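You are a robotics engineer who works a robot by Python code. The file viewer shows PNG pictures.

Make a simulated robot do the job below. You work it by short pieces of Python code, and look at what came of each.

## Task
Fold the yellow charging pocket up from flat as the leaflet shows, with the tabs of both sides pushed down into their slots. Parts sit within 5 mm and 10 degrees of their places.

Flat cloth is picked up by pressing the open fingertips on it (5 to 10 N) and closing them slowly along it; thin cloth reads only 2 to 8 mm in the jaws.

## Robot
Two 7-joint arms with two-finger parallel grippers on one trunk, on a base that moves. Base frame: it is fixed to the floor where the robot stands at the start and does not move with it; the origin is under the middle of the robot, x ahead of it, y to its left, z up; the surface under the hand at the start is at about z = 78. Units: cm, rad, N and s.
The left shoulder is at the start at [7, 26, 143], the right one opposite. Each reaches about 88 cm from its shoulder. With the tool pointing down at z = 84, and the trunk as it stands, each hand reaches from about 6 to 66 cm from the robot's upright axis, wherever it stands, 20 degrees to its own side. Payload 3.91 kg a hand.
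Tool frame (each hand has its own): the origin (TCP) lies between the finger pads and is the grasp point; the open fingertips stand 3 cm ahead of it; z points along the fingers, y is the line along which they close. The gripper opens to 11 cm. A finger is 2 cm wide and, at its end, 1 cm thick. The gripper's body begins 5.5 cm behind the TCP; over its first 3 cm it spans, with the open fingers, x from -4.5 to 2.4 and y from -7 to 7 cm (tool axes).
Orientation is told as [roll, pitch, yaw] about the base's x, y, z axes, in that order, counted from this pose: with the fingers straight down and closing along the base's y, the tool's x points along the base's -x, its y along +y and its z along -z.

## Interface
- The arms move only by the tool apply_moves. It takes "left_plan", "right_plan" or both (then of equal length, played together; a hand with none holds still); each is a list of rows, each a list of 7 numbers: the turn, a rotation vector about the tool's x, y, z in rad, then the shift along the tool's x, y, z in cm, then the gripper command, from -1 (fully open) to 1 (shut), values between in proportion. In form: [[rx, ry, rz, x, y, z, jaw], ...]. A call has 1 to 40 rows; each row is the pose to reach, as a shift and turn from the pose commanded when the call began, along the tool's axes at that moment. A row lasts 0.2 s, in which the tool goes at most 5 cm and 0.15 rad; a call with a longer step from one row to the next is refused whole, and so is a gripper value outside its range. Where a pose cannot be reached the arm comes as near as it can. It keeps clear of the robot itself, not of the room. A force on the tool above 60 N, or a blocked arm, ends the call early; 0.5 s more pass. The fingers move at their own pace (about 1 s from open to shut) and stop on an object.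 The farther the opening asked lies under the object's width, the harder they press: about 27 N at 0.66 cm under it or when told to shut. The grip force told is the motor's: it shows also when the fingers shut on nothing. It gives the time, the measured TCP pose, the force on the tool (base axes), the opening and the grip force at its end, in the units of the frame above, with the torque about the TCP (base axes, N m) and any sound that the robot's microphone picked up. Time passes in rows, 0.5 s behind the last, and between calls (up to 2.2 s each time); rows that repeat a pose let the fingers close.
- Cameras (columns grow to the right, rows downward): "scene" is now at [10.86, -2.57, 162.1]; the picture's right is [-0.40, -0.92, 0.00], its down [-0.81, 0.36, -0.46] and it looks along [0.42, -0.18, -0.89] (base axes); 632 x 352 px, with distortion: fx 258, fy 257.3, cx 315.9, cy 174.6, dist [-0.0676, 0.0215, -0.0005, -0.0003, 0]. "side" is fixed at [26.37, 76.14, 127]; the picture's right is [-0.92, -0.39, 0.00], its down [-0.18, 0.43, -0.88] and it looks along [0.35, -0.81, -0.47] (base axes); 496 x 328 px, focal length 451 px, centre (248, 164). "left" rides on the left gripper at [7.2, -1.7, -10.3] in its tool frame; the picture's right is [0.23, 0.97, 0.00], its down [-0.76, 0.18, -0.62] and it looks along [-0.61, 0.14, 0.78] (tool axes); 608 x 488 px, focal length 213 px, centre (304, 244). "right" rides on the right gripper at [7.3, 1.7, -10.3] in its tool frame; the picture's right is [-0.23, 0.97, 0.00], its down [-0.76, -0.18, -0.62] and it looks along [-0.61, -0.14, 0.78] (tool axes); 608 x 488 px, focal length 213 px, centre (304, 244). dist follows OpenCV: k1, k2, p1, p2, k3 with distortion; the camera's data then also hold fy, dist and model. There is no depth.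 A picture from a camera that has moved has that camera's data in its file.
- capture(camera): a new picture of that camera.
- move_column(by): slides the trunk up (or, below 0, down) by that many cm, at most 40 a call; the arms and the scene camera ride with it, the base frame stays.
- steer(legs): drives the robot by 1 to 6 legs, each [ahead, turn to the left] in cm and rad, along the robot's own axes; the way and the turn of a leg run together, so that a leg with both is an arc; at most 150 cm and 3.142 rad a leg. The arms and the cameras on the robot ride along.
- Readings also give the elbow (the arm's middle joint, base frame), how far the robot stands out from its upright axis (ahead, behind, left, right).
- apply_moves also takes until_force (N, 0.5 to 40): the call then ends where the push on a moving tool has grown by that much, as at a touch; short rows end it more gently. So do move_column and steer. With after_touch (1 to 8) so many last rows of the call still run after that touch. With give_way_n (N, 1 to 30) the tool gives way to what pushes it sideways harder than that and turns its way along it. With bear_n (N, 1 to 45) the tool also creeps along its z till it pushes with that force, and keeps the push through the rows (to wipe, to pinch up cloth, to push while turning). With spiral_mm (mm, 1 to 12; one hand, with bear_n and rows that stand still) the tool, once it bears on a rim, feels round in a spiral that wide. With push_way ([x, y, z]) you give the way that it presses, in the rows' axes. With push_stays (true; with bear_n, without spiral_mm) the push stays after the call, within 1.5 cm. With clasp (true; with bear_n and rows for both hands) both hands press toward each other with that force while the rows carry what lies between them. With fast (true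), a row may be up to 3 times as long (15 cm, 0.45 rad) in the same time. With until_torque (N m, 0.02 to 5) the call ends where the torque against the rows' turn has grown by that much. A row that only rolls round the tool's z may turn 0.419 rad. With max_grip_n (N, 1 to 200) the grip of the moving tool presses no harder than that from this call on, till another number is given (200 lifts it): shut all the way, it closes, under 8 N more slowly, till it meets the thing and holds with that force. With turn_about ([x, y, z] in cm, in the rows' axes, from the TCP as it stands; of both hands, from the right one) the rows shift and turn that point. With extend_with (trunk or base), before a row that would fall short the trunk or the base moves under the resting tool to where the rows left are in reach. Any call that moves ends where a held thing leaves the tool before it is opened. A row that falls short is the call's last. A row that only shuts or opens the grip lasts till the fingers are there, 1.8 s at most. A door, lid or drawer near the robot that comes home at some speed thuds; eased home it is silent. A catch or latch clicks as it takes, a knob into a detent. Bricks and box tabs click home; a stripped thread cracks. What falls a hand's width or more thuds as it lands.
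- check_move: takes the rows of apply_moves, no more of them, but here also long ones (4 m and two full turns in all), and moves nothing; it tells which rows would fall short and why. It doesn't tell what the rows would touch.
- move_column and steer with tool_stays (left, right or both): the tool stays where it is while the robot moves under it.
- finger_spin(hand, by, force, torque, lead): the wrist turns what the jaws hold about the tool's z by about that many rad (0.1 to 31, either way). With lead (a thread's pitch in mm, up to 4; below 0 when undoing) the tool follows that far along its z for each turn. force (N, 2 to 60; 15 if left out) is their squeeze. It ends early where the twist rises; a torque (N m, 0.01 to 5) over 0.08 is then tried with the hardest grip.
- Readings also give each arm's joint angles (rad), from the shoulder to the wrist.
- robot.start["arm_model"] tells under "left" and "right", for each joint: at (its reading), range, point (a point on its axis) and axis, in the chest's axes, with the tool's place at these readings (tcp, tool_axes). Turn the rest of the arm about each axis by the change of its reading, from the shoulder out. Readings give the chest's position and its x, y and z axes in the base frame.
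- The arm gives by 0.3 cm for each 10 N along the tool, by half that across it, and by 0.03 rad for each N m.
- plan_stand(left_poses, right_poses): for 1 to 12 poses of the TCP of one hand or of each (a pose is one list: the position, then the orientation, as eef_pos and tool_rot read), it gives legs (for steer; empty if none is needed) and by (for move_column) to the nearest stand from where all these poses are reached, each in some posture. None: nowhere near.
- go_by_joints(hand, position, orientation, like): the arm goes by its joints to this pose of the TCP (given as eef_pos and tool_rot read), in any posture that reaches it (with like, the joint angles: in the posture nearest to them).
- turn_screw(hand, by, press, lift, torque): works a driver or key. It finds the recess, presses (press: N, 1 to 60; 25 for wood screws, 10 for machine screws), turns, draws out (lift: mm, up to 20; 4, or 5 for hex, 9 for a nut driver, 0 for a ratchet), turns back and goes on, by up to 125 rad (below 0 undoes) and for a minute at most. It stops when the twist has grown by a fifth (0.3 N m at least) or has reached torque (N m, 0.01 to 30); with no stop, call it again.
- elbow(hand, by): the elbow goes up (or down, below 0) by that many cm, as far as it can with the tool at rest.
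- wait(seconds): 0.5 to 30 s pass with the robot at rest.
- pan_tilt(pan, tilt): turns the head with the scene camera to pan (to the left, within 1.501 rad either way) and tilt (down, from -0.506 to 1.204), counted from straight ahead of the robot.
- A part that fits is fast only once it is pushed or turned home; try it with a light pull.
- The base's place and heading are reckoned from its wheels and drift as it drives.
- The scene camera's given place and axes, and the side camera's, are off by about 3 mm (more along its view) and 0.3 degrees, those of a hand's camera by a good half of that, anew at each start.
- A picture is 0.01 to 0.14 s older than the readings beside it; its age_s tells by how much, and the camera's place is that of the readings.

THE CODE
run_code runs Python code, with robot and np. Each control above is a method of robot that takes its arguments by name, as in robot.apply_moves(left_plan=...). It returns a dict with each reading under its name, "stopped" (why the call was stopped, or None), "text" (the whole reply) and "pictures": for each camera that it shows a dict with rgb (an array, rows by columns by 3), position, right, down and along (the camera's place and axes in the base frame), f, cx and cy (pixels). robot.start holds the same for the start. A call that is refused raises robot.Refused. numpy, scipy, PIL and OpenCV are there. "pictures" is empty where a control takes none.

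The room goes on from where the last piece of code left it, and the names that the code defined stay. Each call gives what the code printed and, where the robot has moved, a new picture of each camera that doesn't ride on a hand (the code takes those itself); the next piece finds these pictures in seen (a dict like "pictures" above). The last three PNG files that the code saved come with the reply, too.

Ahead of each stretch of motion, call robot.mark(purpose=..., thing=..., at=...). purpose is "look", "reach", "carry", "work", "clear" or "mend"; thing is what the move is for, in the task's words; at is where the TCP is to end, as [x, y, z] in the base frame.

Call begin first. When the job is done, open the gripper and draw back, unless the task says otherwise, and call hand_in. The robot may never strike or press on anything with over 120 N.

Request:
begin()

```text
The code runs in /workdir/runs/start0.
time: 0.0
left_eef_pos: [61.59, 14.58, 104.58]
left_tool_rot: [0.003, 0.001, 0.0]
left_wrist_force: [0.3, -0.4, 0.6]
left_wrist_torque: [-0.01, -0.01, 0.01]
left_width: 11.03
left_grip_force: 0.0
left_joint angles: [0.663, -0.173, -0.003, 1.262, -0.368, -1.955, 0.454]
left_elbow: [32.28, 19.56, 115.75]
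right_eef_pos: [48.46, -27.9, 107.72]
right_tool_rot: [0.001, 0.001, 0.0]
right_wrist_force: [0.0, -1.0, 0.0]
right_wrist_torque: [-0.02, 0.0, 0.03]
right_width: 10.98
right_grip_force: 0.1
right_joint angles: [1.405, 0.705, -1.627, 1.838, -1.447, -0.164, 2.697]
right_elbow: [37.44, -48.43, 137.75]
trunk travel left (down, up): [-94.0, 0.0]
robot x, y, heading: [0.08, 0.09, -0.002]
stands out: [66.7, 28.4, 32.6, 55.0]
chest position: [0.06, 0.03, 142.83]
chest axes: [[1.0, 0.0, -0.0002], [0.0, 1.0, 0.0001], [0.0002, -0.0001, 1.0]]
head pan, tilt: [-0.412, 1.091]
at 0 s; pictures: scene, side
```

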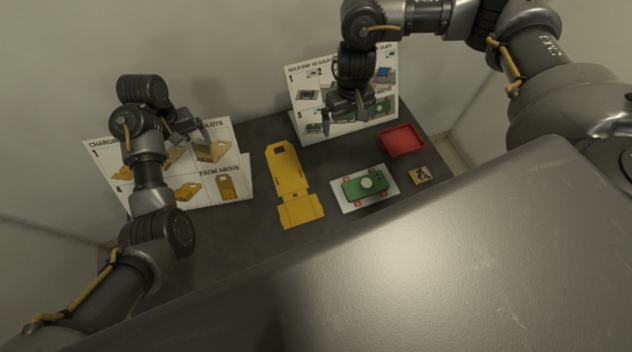

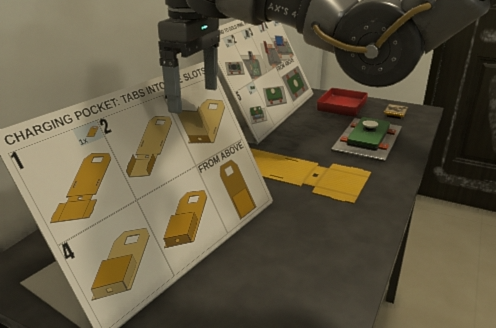

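```python
from PIL import Image
import cv2
P={}
for c in ['scene','side','left','right']:
    r=robot.capture(camera=c)
    P[c]=r['pictures'][c]
    print(c,{k:v for k,v in P[c].items() if k!='rgb'})
def save(p,name,box=None,s=3):
    im=Image.fromarray(p['rgb'] if isinstance(p,dict) else p)
    if box: im=im.crop(box)
    im=im.resize((int(im.width*s),int(im.height*s)),Image.LANCZOS)
    im.save(name)
save(P['side'],'side.png',(0,50,290,328),4)
save(P['left'],'left.png',None,2)
save(P['right'],'right.png',None,2)
print(robot.start.keys())
print(robot.start['arm_model'])
```

```text
scene {'position': array([ 10.86,  -2.57, 162.1 ]), 'right': array([-0.4006, -0.9163,  0.    ]), 'down': array([-0.813 ,  0.3554, -0.4613]), 'along': array([ 0.4226, -0.1847, -0.8873]), 'f': 258.0, 'cx': 315.9, 'cy': 174.6, 'fy': 257.3, 'dist': array([-0.0676,  0.0215, -0.0005, -0.0003,  0.    ]), 'model': 'radial', 'age_s': 0.036}
side {'position': array([ 26.37,  76.14, 127.  ]), 'right': array([-0.9204, -0.3911,  0.    ]), 'down': array([-0.1823,  0.429 , -0.8847]), 'along': array([ 0.346 , -0.8143, -0.4661]), 'f': 450.6, 'cx': 248.0, 'cy': 164.0, 'age_s': 0.044}
left {'position': array([ 54.35,  12.79, 115.01]), 'right': array([-2.272e-01,  9.738e-01, -2.000e-04]), 'down': array([0.7618, 0.1779, 0.6229]), 'along': array([ 0.6067,  0.1414, -0.7822]), 'f': 213.2, 'cx': 304.0, 'cy': 244.0, 'age_s': 0.038}
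right {'position': array([ 41.14, -26.3 , 117.93]), 'right': array([ 2.280e-01,  9.737e-01, -3.000e-04]), 'down': array([ 0.7622, -0.1783,  0.6223]), 'along': array([ 0.6059, -0.1422, -0.7828]), 'f': 213.2, 'cx': 304.0, 'cy': 244.0, 'age_s': 0.031}
dict_keys(['stopped', 'text', 'time', 'left_eef_pos', 'left_tool_rot', 'left_wrist_force', 'left_wrist_torque', 'left_width', 'left_grip_force', 'left_joint angles', 'left_elbow', 'right_eef_pos', 'right_tool_rot', 'right_wrist_force', 'right_wrist_torque', 'right_width', 'right_grip_force', 'right_joint angles', 'right_elbow', 'trunk travel left (down, up)', 'robot x, y, heading', 'stands out', 'chest position', 'chest axes', 'head pan, tilt', 'pictures', 'arm_model'])
{'left': {'at': [0.66235, -0.17349, -0.00262, 1.26135, -0.36774, -1.95442, 0.45291], 'range': [[-1.15192, 2.96706], [-0.40143, 2.56563], [-2.56563, 2.56563], [0.03491, 2.51327], [-1.46608, 1.46608], [-2.00713, 2.00713], [-3.00197, 3.00197]], 'point': [[6.97, 18.8, 0.01], [6.97, 26.03, 0.01], [13.85, 24.07, -8.81], [32.34, 19.49, -27.47], [55.09, 17.71, -22.23], [61.56, 14.56, -19.33], [61.56, 14.56, -24.83]], 'axis': [[0.0, -1.0, 0.0001], [0.7884, 0.0001, 0.6151], [-0.6059, 0.1727, 0.7766], [-0.1082, -0.985, 0.1346], [-0.337, 0.1637, 0.9271], [-0.4372, -0.8994, -0.0001], [-0.0004, 0.0, 1.0]], 'slides': [False, False, False, False, False, False, False], 'tcp': [61.57, 14.56, -38.33], 'tool_axes': [[-1.0, -0.0005, -0.0004], [-0.0005, 1.0, 0.0], [0.0004, 0.0, -1.0]]}, 'right': {'at': [1.40447, 0.70494, -1.62665, 1.83783, -1.44618, -0.16441, 2.69706], 'range': [[-1.15192, 2.96706], [-0.40143, 2.56563], [-2.56563, 2.56563], [0.03491, 2.51327], [-1.46608, 1.46608], [-2.00713, 2.00713], [-3.00197, 3.00197]], 'point': [[6.97, -18.76, 0.01], [6.97, -26.0, 0.01], [15.5,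 -33.35, -1.42], [37.35, -48.16, -5.26], [49.58, -28.49, -8.62], [48.43, -27.94, -16.27], [48.43, -27.94, -21.77]], 'axis': [[0.0, -1.0, 0.0001], [-0.1654, -0.0001, -0.9862], [0.7511, -0.648, -0.1259], [0.2008, 0.0426, 0.9787], [0.8905, -0.4244, -0.1642], [0.4301, 0.9028, -0.0006], [-0.0008, -0.0003, -1.0]], 'slides': [False, False, False, False, False, False, False], 'tcp': [48.42, -27.95, -35.27], 'tool_axes': [[-1.0, 0.0001, 0.0008], [0.0001, 1.0, -0.0003], [-0.0008, -0.0003, -1.0]]}}
at 0 s; pictures: side.png, left.png, right.png
```

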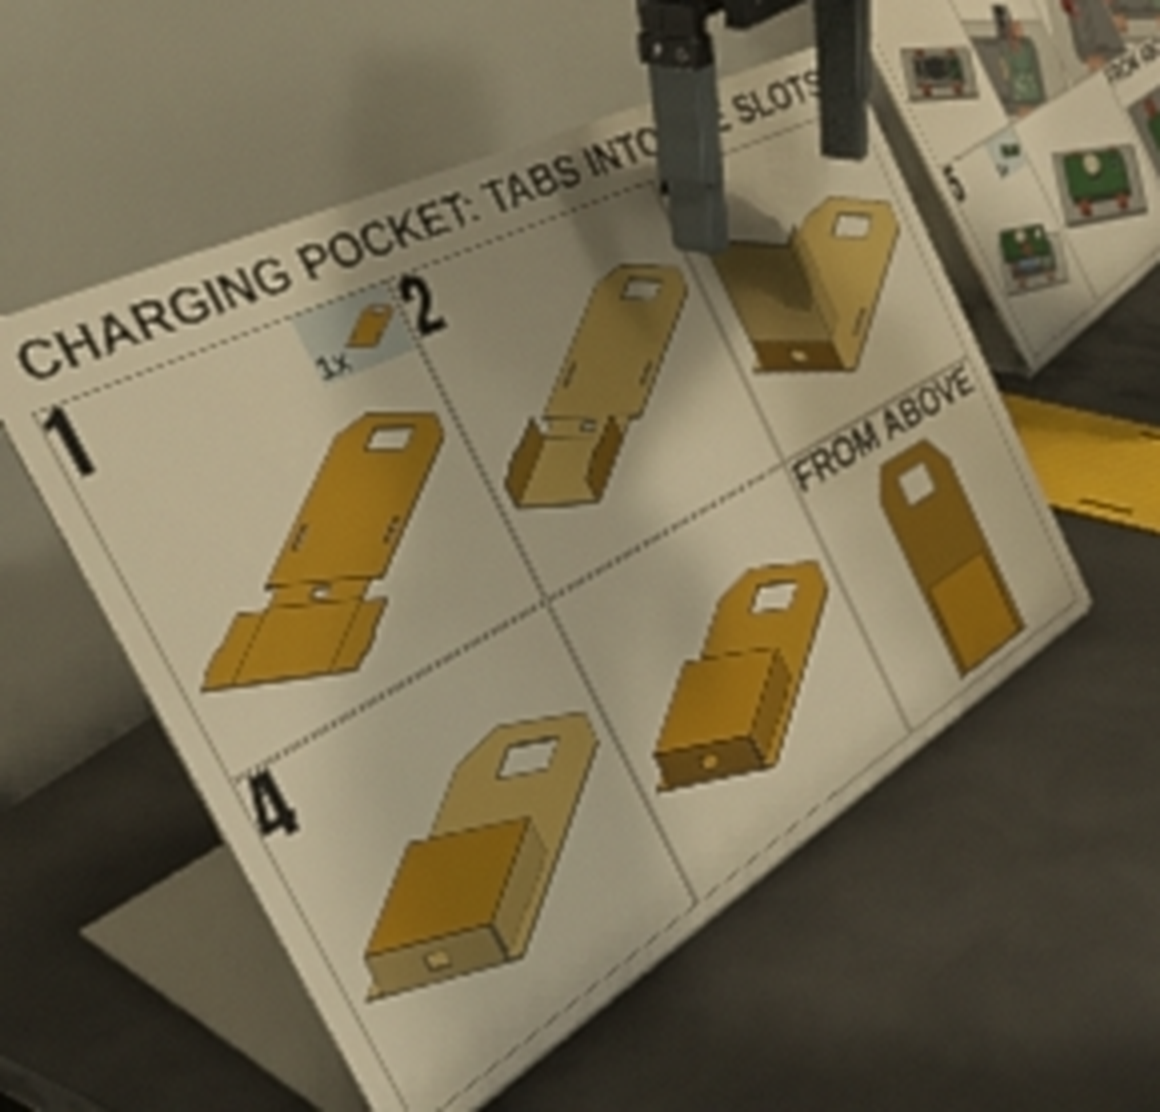

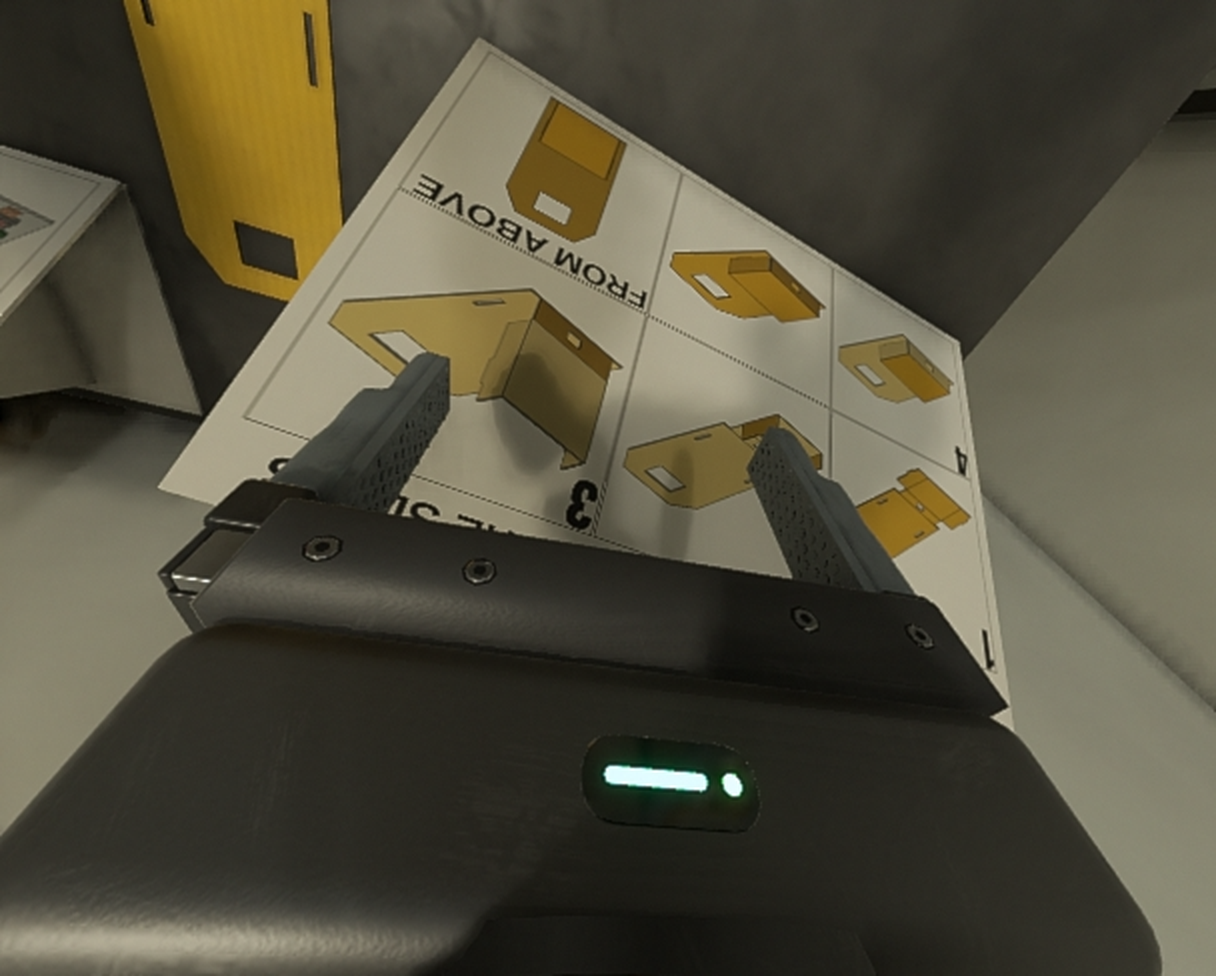

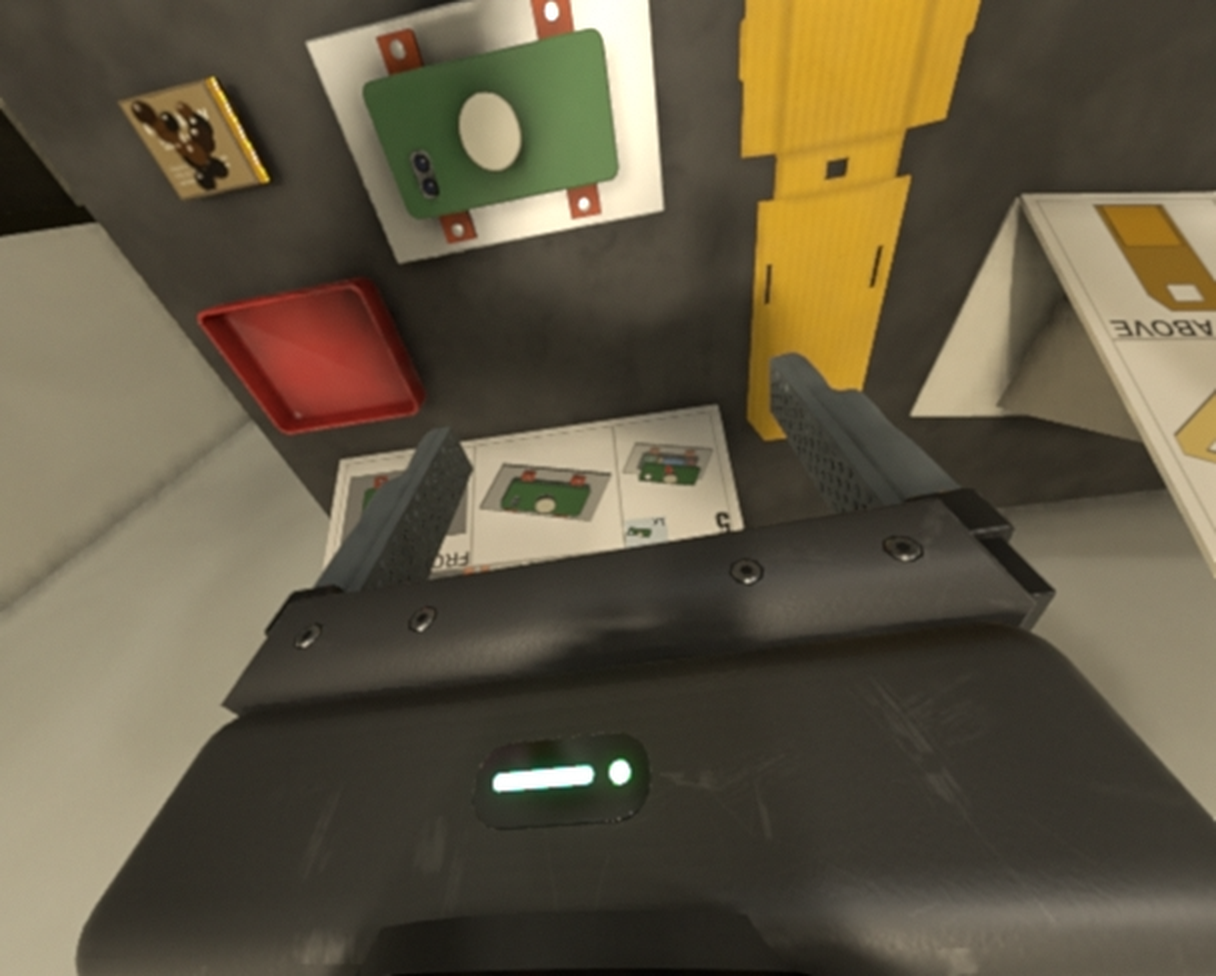

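```python
def proj(p,X):
    X=np.asarray(X,float); d=X-p['position']
    x=d@p['right']; y=d@p['down']; z=d@p['along']
    x=x/z; y=y/z
    if 'dist' in p:
        k1,k2,p1,p2,k3=p['dist']; r2=x*x+y*y
        k=1+k1*r2+k2*r2**2+k3*r2**3
        x,y=x*k+2*p1*x*y+p2*(r2+2*x*x), y*k+p1*(r2+2*y*y)+2*p2*x*y
    return np.stack([p['cx']+p['f']*x,p['cy']+p.get('fy',p['f'])*y],-1)
def ray(p,uv):
    x=(uv[0]-p['cx'])/p['f']; y=(uv[1]-p['cy'])/p.get('fy',p['f'])
    if 'dist' in p:
        K=np.array([[p['f'],0,p['cx']],[0,p['fy'],p['cy']],[0,0,1]])
        x,y=cv2.undistortPoints(np.array([[uv]],float),K,np.array(p['dist']))[0,0]
    d=x*p['right']+y*p['down']+p['along']; return d/np.linalg.norm(d)
def onz(p,uv,z):
    d=ray(p,uv); t=(z-p['position'][2])/d[2]; return p['position']+t*d
def tri(lst):
    A=np.zeros((3,3));b=np.zeros(3)
    for p,uv in lst:
        d=ray(p,uv);M=np.eye(3)-np.outer(d,d);A+=M;b+=M@p['position']
    X=np.linalg.solve(A,b)
    return X,[np.round(proj(p,X)-uv,1) for p,uv in lst]
def top(p,z,x0,x1,y0,y1,s=20,grid=True):
    # picture: up=+x, left=+y
    xs=np.arange(x1,x0,-1/s); ys=np.arange(y1,y0,-1/s)
    X,Y=np.meshgrid(xs,ys,indexing='ij')
    uv=proj(p,np.stack([X,Y,np.full_like(X,z)],-1)).astype(np.float32)
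    im=cv2.remap(np.ascontiguousarray(p['rgb']),uv[...,0],uv[...,1],cv2.INTER_CUBIC)
    if grid:
        for x in range(int(np.ceil(x0/5)*5),int(x1)+1,5):
            r=int((x1-x)*s); cv2.line(im,(0,r),(12,r),(0,255,255),1); cv2.putText(im,str(x),(14,r+4),0,0.4,(0,255,255),1)
            for y in range(int(np.ceil(y0/5)*5),int(y1)+1,5):
                c=int((y1-y)*s); cv2.drawMarker(im,(c,r),(0,255,255),cv2.MARKER_CROSS,5,1)
        for y in range(int(np.ceil(y0/5)*5),int(y1)+1,5):
            c=int((y1-y)*s); cv2.putText(im,str(y),(c-8,12),0,0.4,(0,255,255),1)
    return im
def avg(c,n=8):
    ps=[robot.capture(camera=c)['pictures'][c] for i in range(n)]
    p=dict(ps[-1]); p['rgb']=np.mean([q['rgb'].astype(float) for q in ps],0).round().astype(np.uint8); return p
for c in P: P[c]=avg(c)
P0=dict(P)
ims=[top(P[c],78.2,20,75,-22,8,16) for c in ['scene','side','left','right']]
Image.fromarray(np.hstack(ims)).save('top.png')
save(P['scene'],'scene.png',(200,100,460,270),5)
save(P['side'],'side.png',(230,110,420,230),7)
```

```text
at 0 s; pictures: top.png, scene.png, side.png
```

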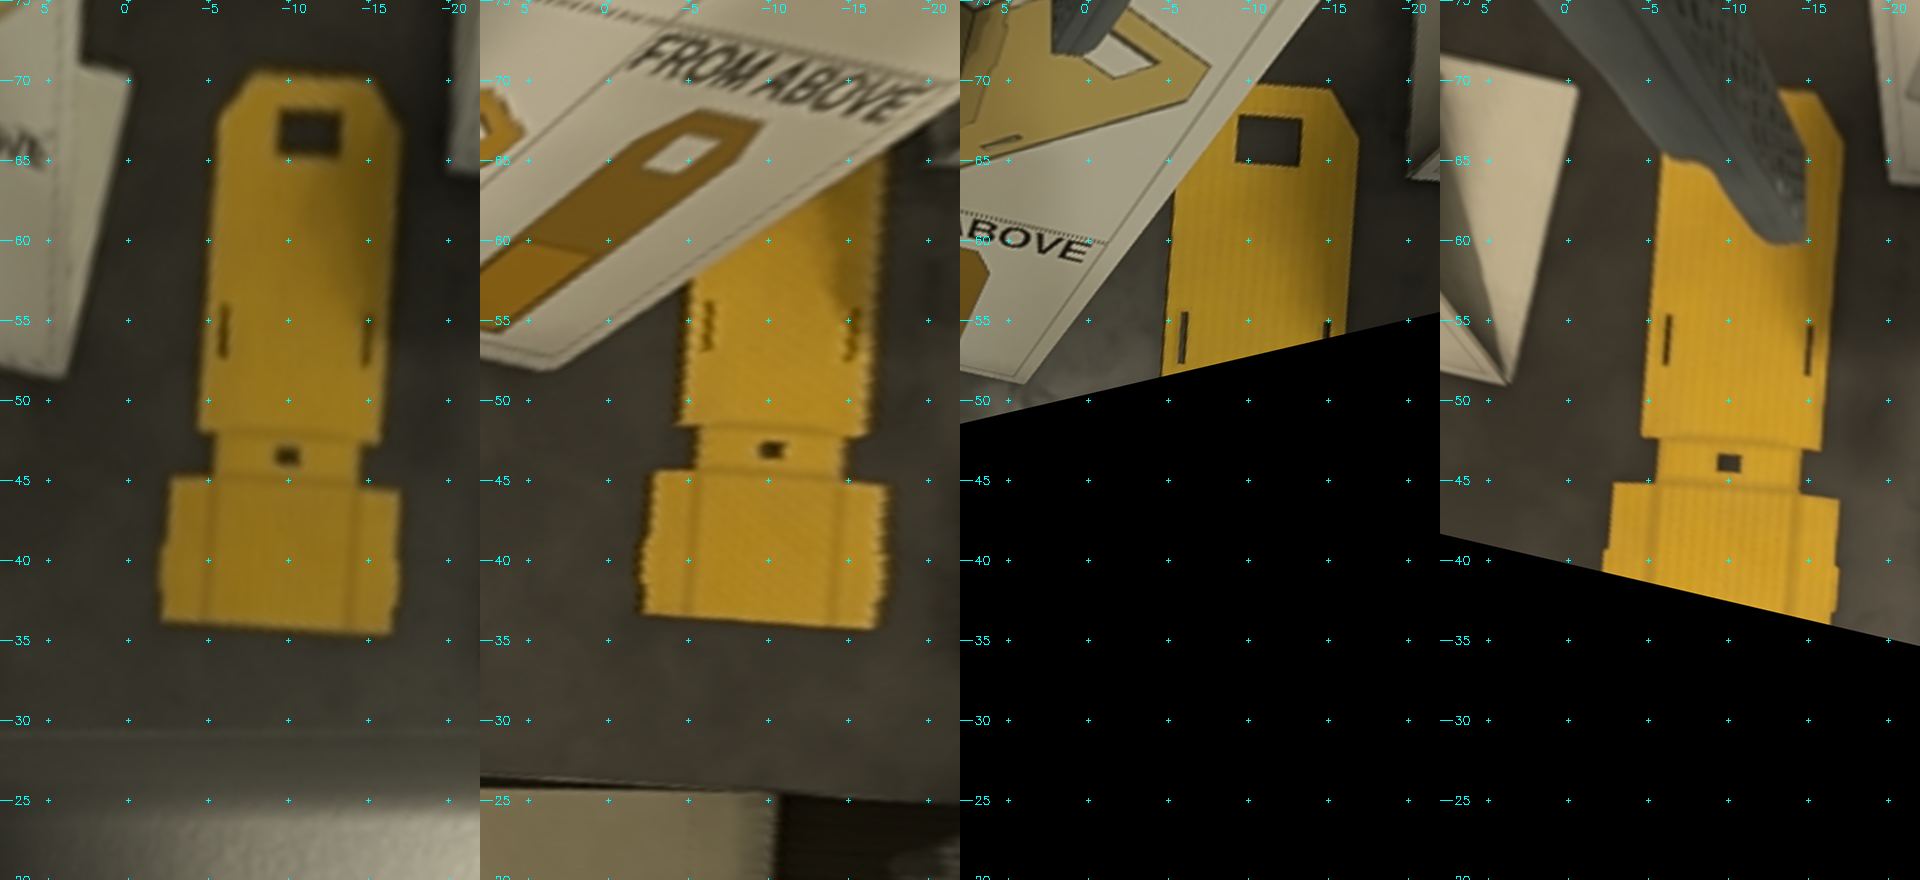

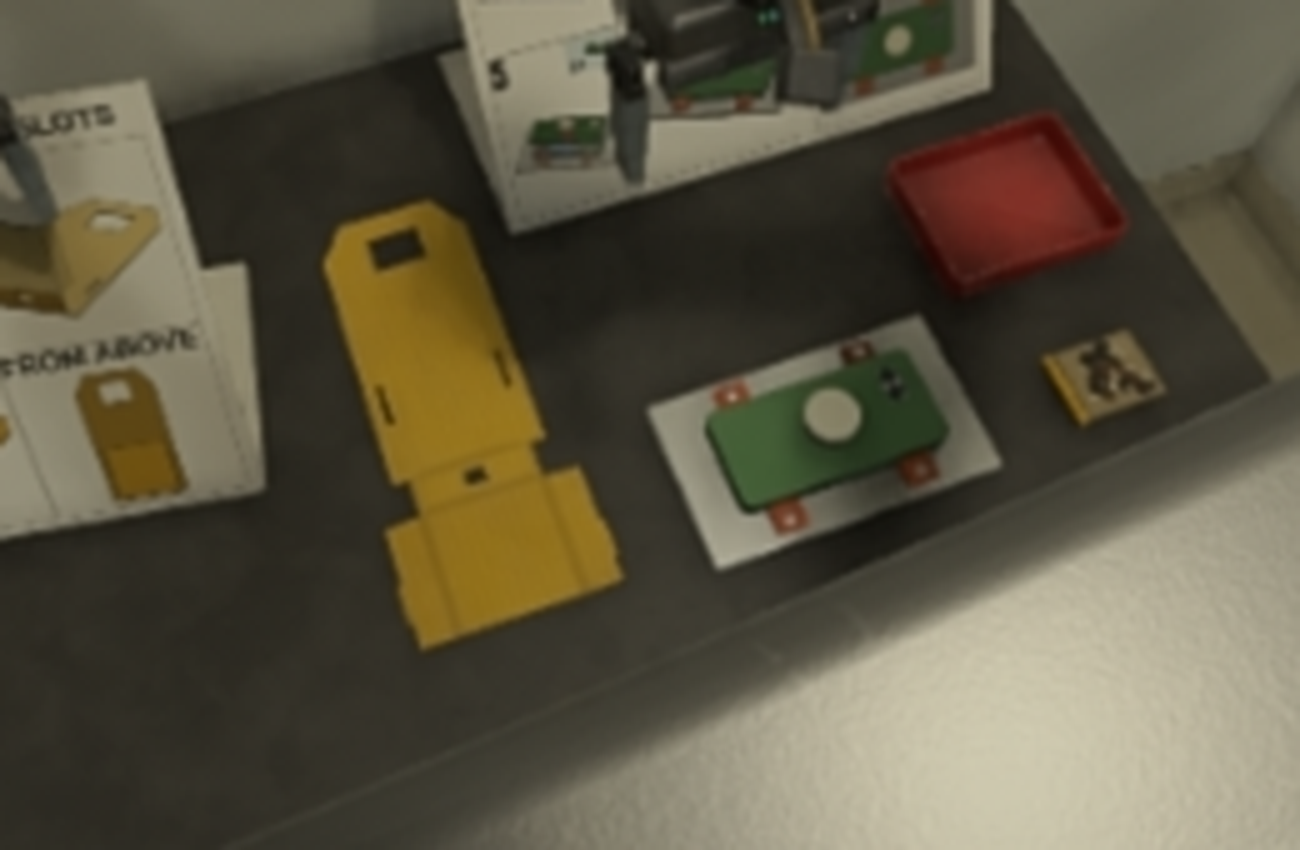

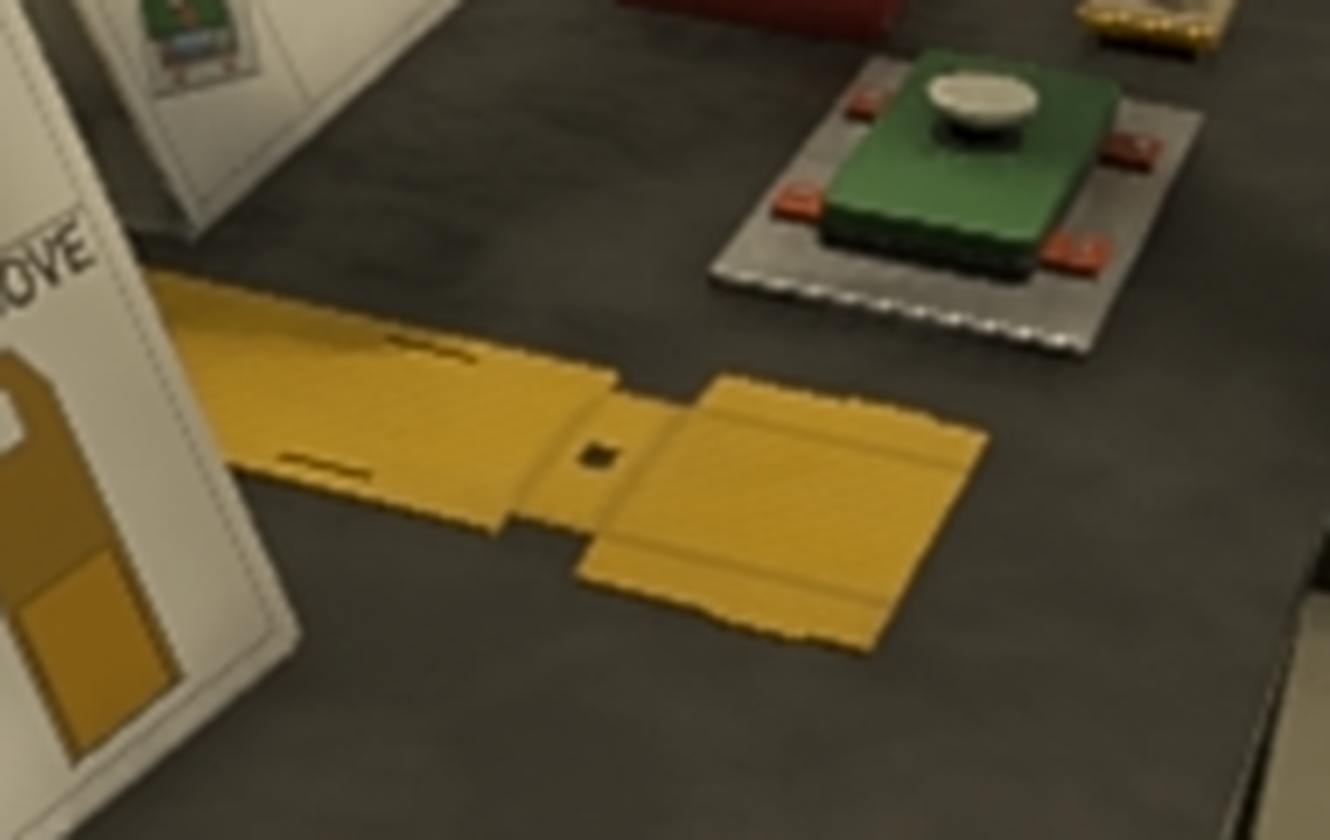

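```python
im=Image.fromarray(P['left']['rgb']).crop((150,30,500,290)).rotate(180).resize((1400,1040),Image.LANCZOS); im.save('l.png')
ims=[top(P[c],78.0,15,85,-60,45,8) for c in ['scene','side']]
Image.fromarray(np.vstack(ims)).save('top.png')
save(P['right'],'r.png',(350,0,510,170),7)
```

```text
at 0 s; pictures: l.png, top.png, r.png
```

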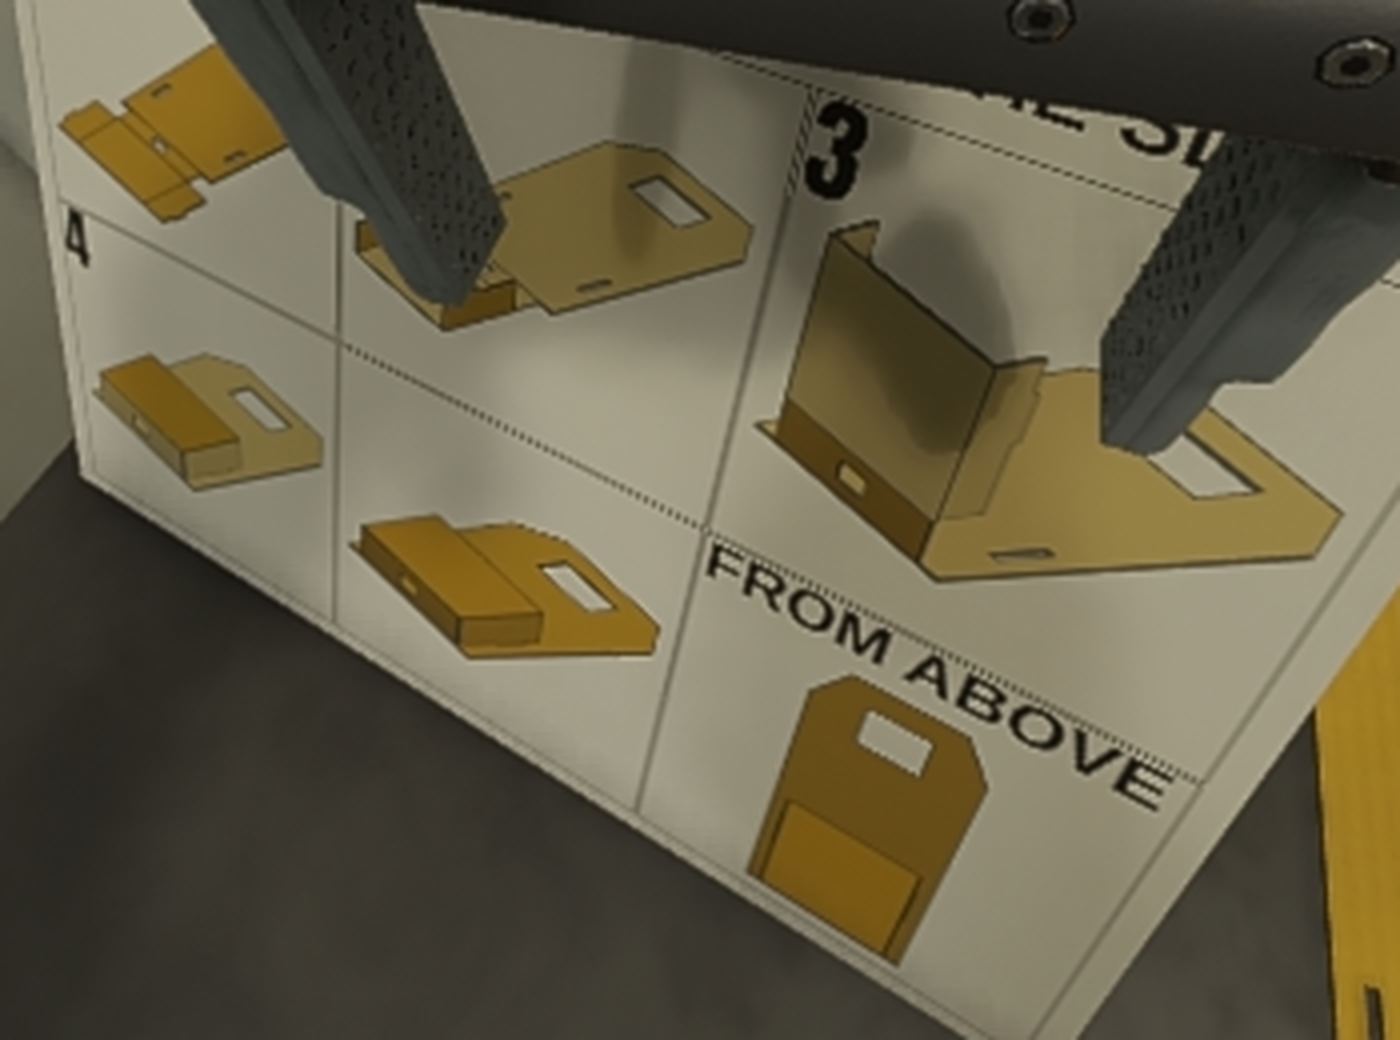

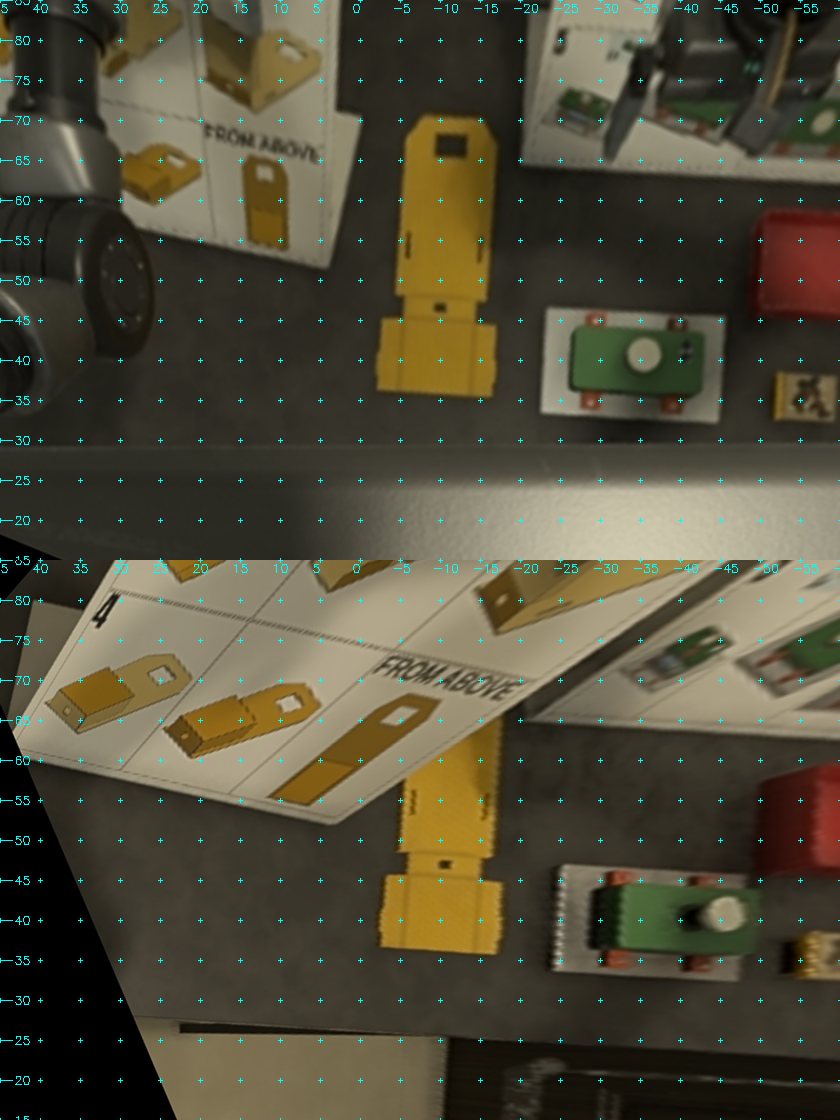

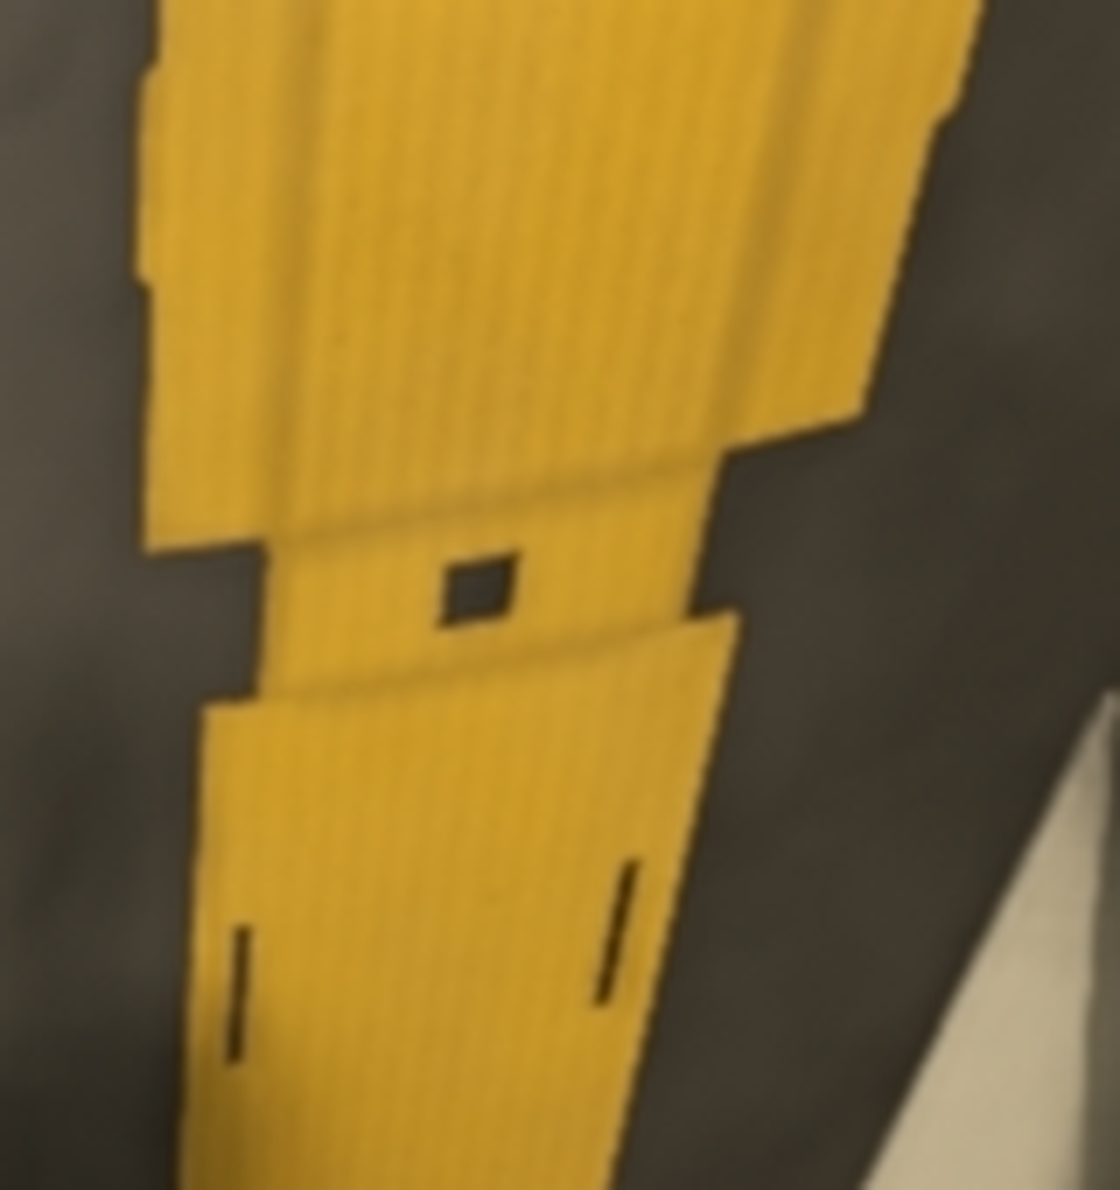

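```python
from scipy.spatial.transform import Rotation as Rot
R0=np.diag([-1.,1,-1])
def Rof(rpy): return Rot.from_euler('xyz',rpy).as_matrix()@R0
def rpyof(R): return Rot.from_matrix(R@R0.T).as_euler('xyz')
def plane(p,O,a,b,ar,br,s=60,grid=1):
    A,B=np.meshgrid(np.arange(ar[0],ar[1],1/s),np.arange(br[0],br[1],1/s))
    X=O+A[...,None]*a+B[...,None]*b
    uv=proj(p,X).astype(np.float32)
    im=cv2.remap(np.ascontiguousarray(p['rgb']),uv[...,0],uv[...,1],cv2.INTER_CUBIC)
    if grid:
      for i in np.arange(np.ceil(ar[0]),ar[1],grid):
        cv2.putText(im,'%g'%i,(int((i-ar[0])*s)-5,12),0,0.4,(0,255,255),1)
        for j in np.arange(np.ceil(br[0]),br[1],grid):
            cv2.drawMarker(im,(int(round((i-ar[0])*s)),int(round((j-br[0])*s))),(0,255,255),cv2.MARKER_CROSS,5,1)
      for j in np.arange(np.ceil(br[0]),br[1],grid): cv2.putText(im,'%g'%j,(2,int((j-br[0])*s)+4),0,0.4,(0,255,255),1)
    return im
S=robot.start
ims=[]
for h in ['left','right']:
    R=Rof(S[h+'_tool_rot']); T=np.array(S[h+'_eef_pos'])
    for sg in (-1,1):
        ims.append(plane(P[h],T+R[:,1]*5.5*sg,R[:,0],R[:,2],(-3,3),(-5,5)))
im=np.hstack(ims); Image.fromarray(np.clip(im*1.6,0,255).astype(np.uint8)).save('f.png')
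save(P['side'],'s.png',(140,0,240,125),9)
a=Image.fromarray(P['left']['rgb']).crop((110,160,250,280)).resize((840,720),Image.LANCZOS)
b=Image.fromarray(P['left']['rgb']).crop((350,200,490,320)).resize((840,720),Image.LANCZOS)
Image.fromarray(np.clip(np.hstack([a,b])*1.7,0,255).astype(np.uint8)).save('g.png')
```

```text
at 0 s; pictures: f.png, s.png, g.png
```

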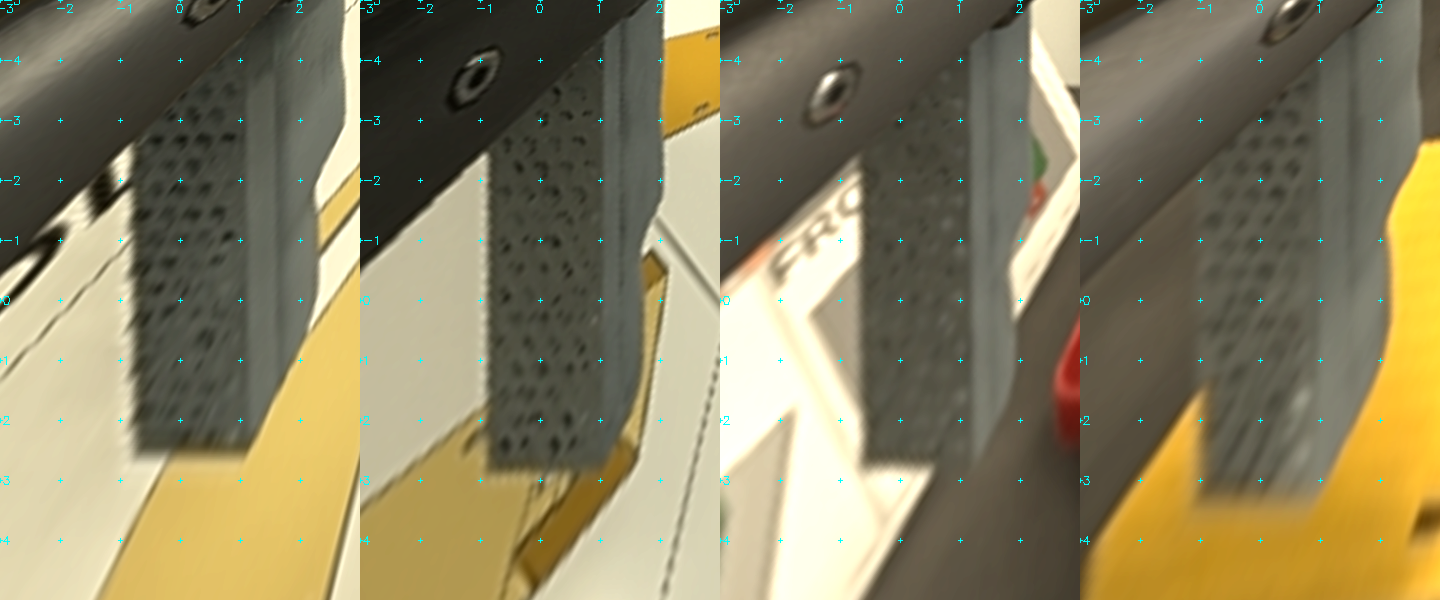

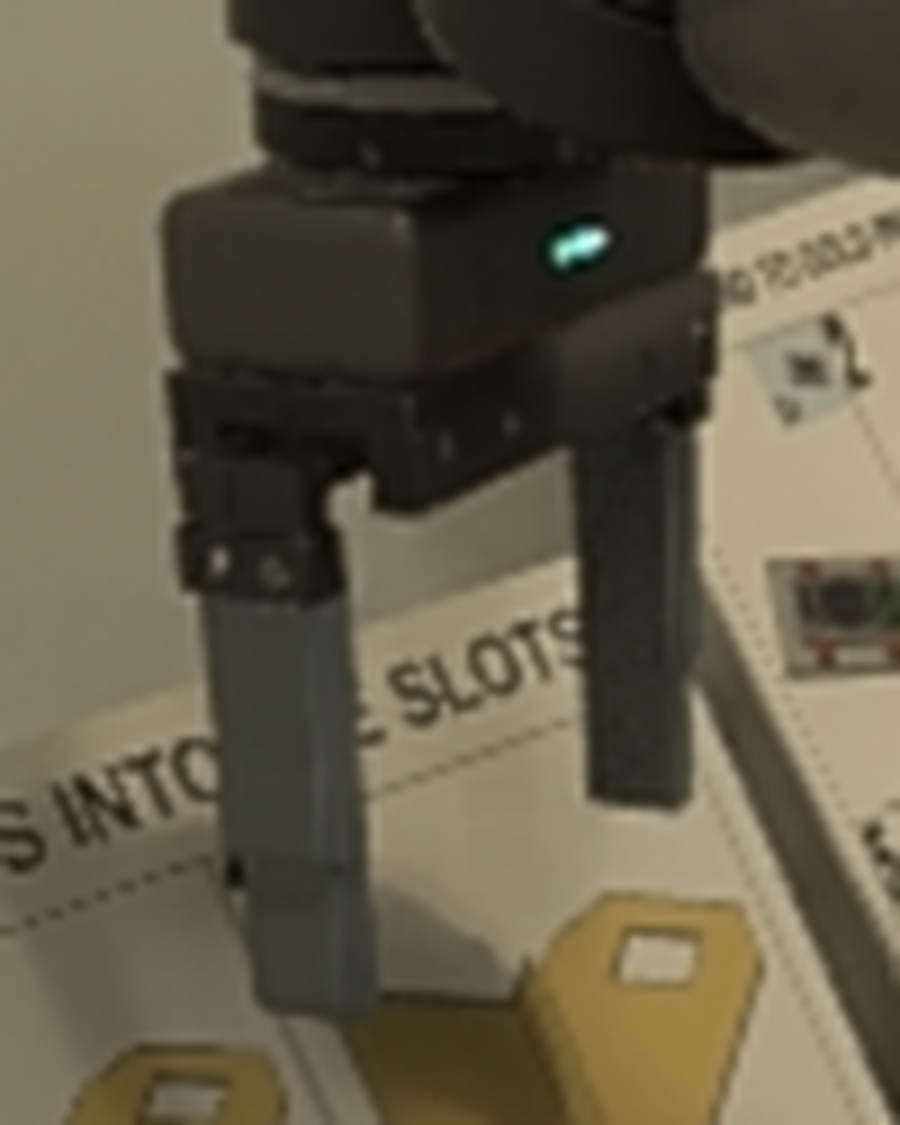

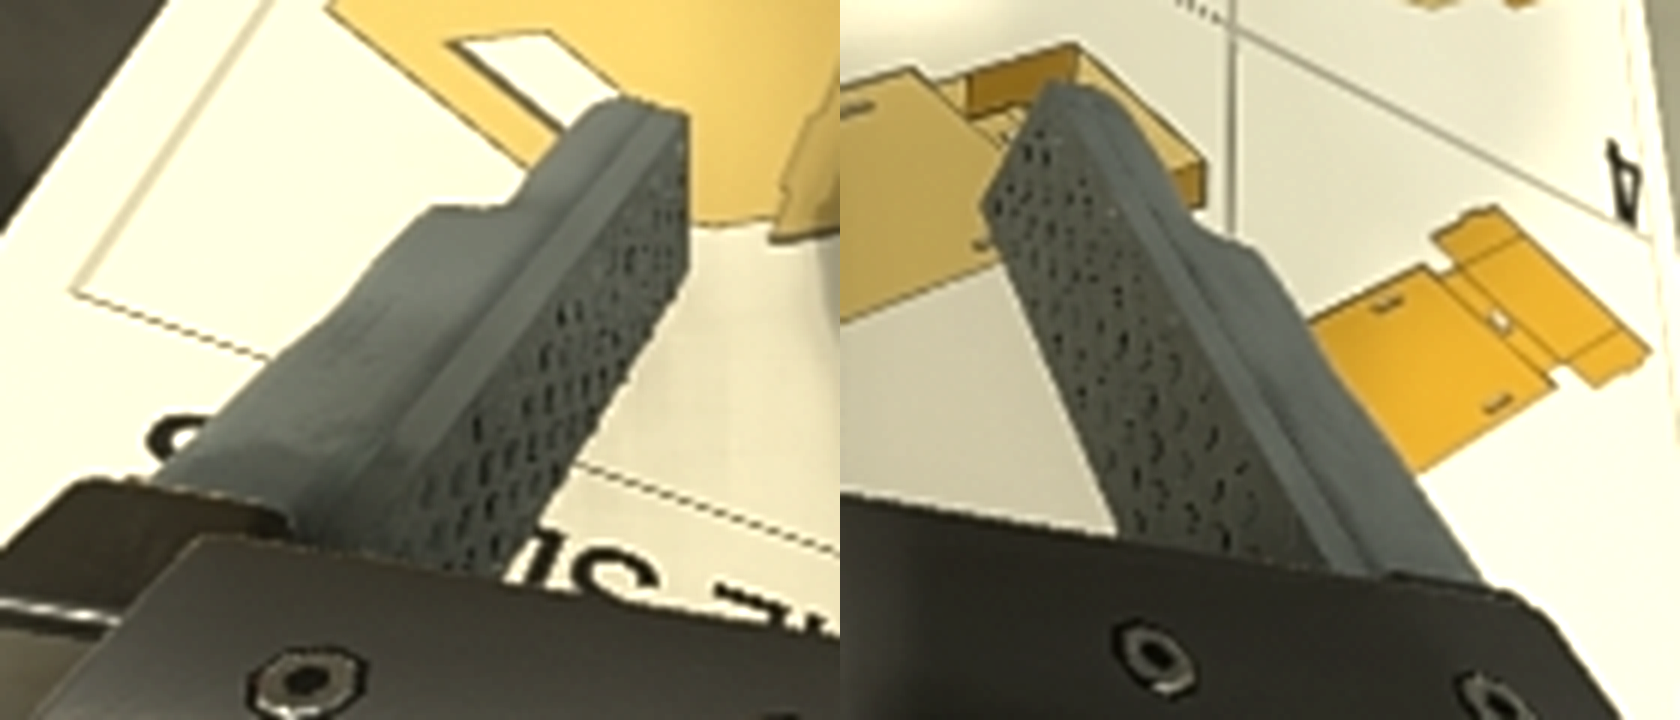

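```python
from scipy.optimize import least_squares
from scipy.ndimage import map_coordinates
yaw=np.radians(-3.3)
U=np.array([np.cos(yaw),np.sin(yaw),0]);V=np.array([-np.sin(yaw),np.cos(yaw),0]);Z=np.array([0,0,1.])
ims=[]
for c in ['scene','side','right']:
    im=plane(P[c],np.array([47.5,-10.1,78.2]),-V,-U,(-9,9),(-9.5,13.5),36)
    ims.append(im)
Image.fromarray(np.hstack(ims)).save('t.png')
g=[cv2.cvtColor(plane(P[c],np.array([47.5,-10.1,78.2]),-V,-U,(-9,9),(-9.5,13.5),36,0),cv2.COLOR_RGB2GRAY).astype(float) for c in ['scene','side','right']]
g=[np.clip((x-np.median(x[500:700,250:400]))*7+128,0,255).astype(np.uint8) for x in g]
Image.fromarray(np.hstack(g)).save('t2.png')
```

```text
at 0 s; pictures: t.png, t2.png
```

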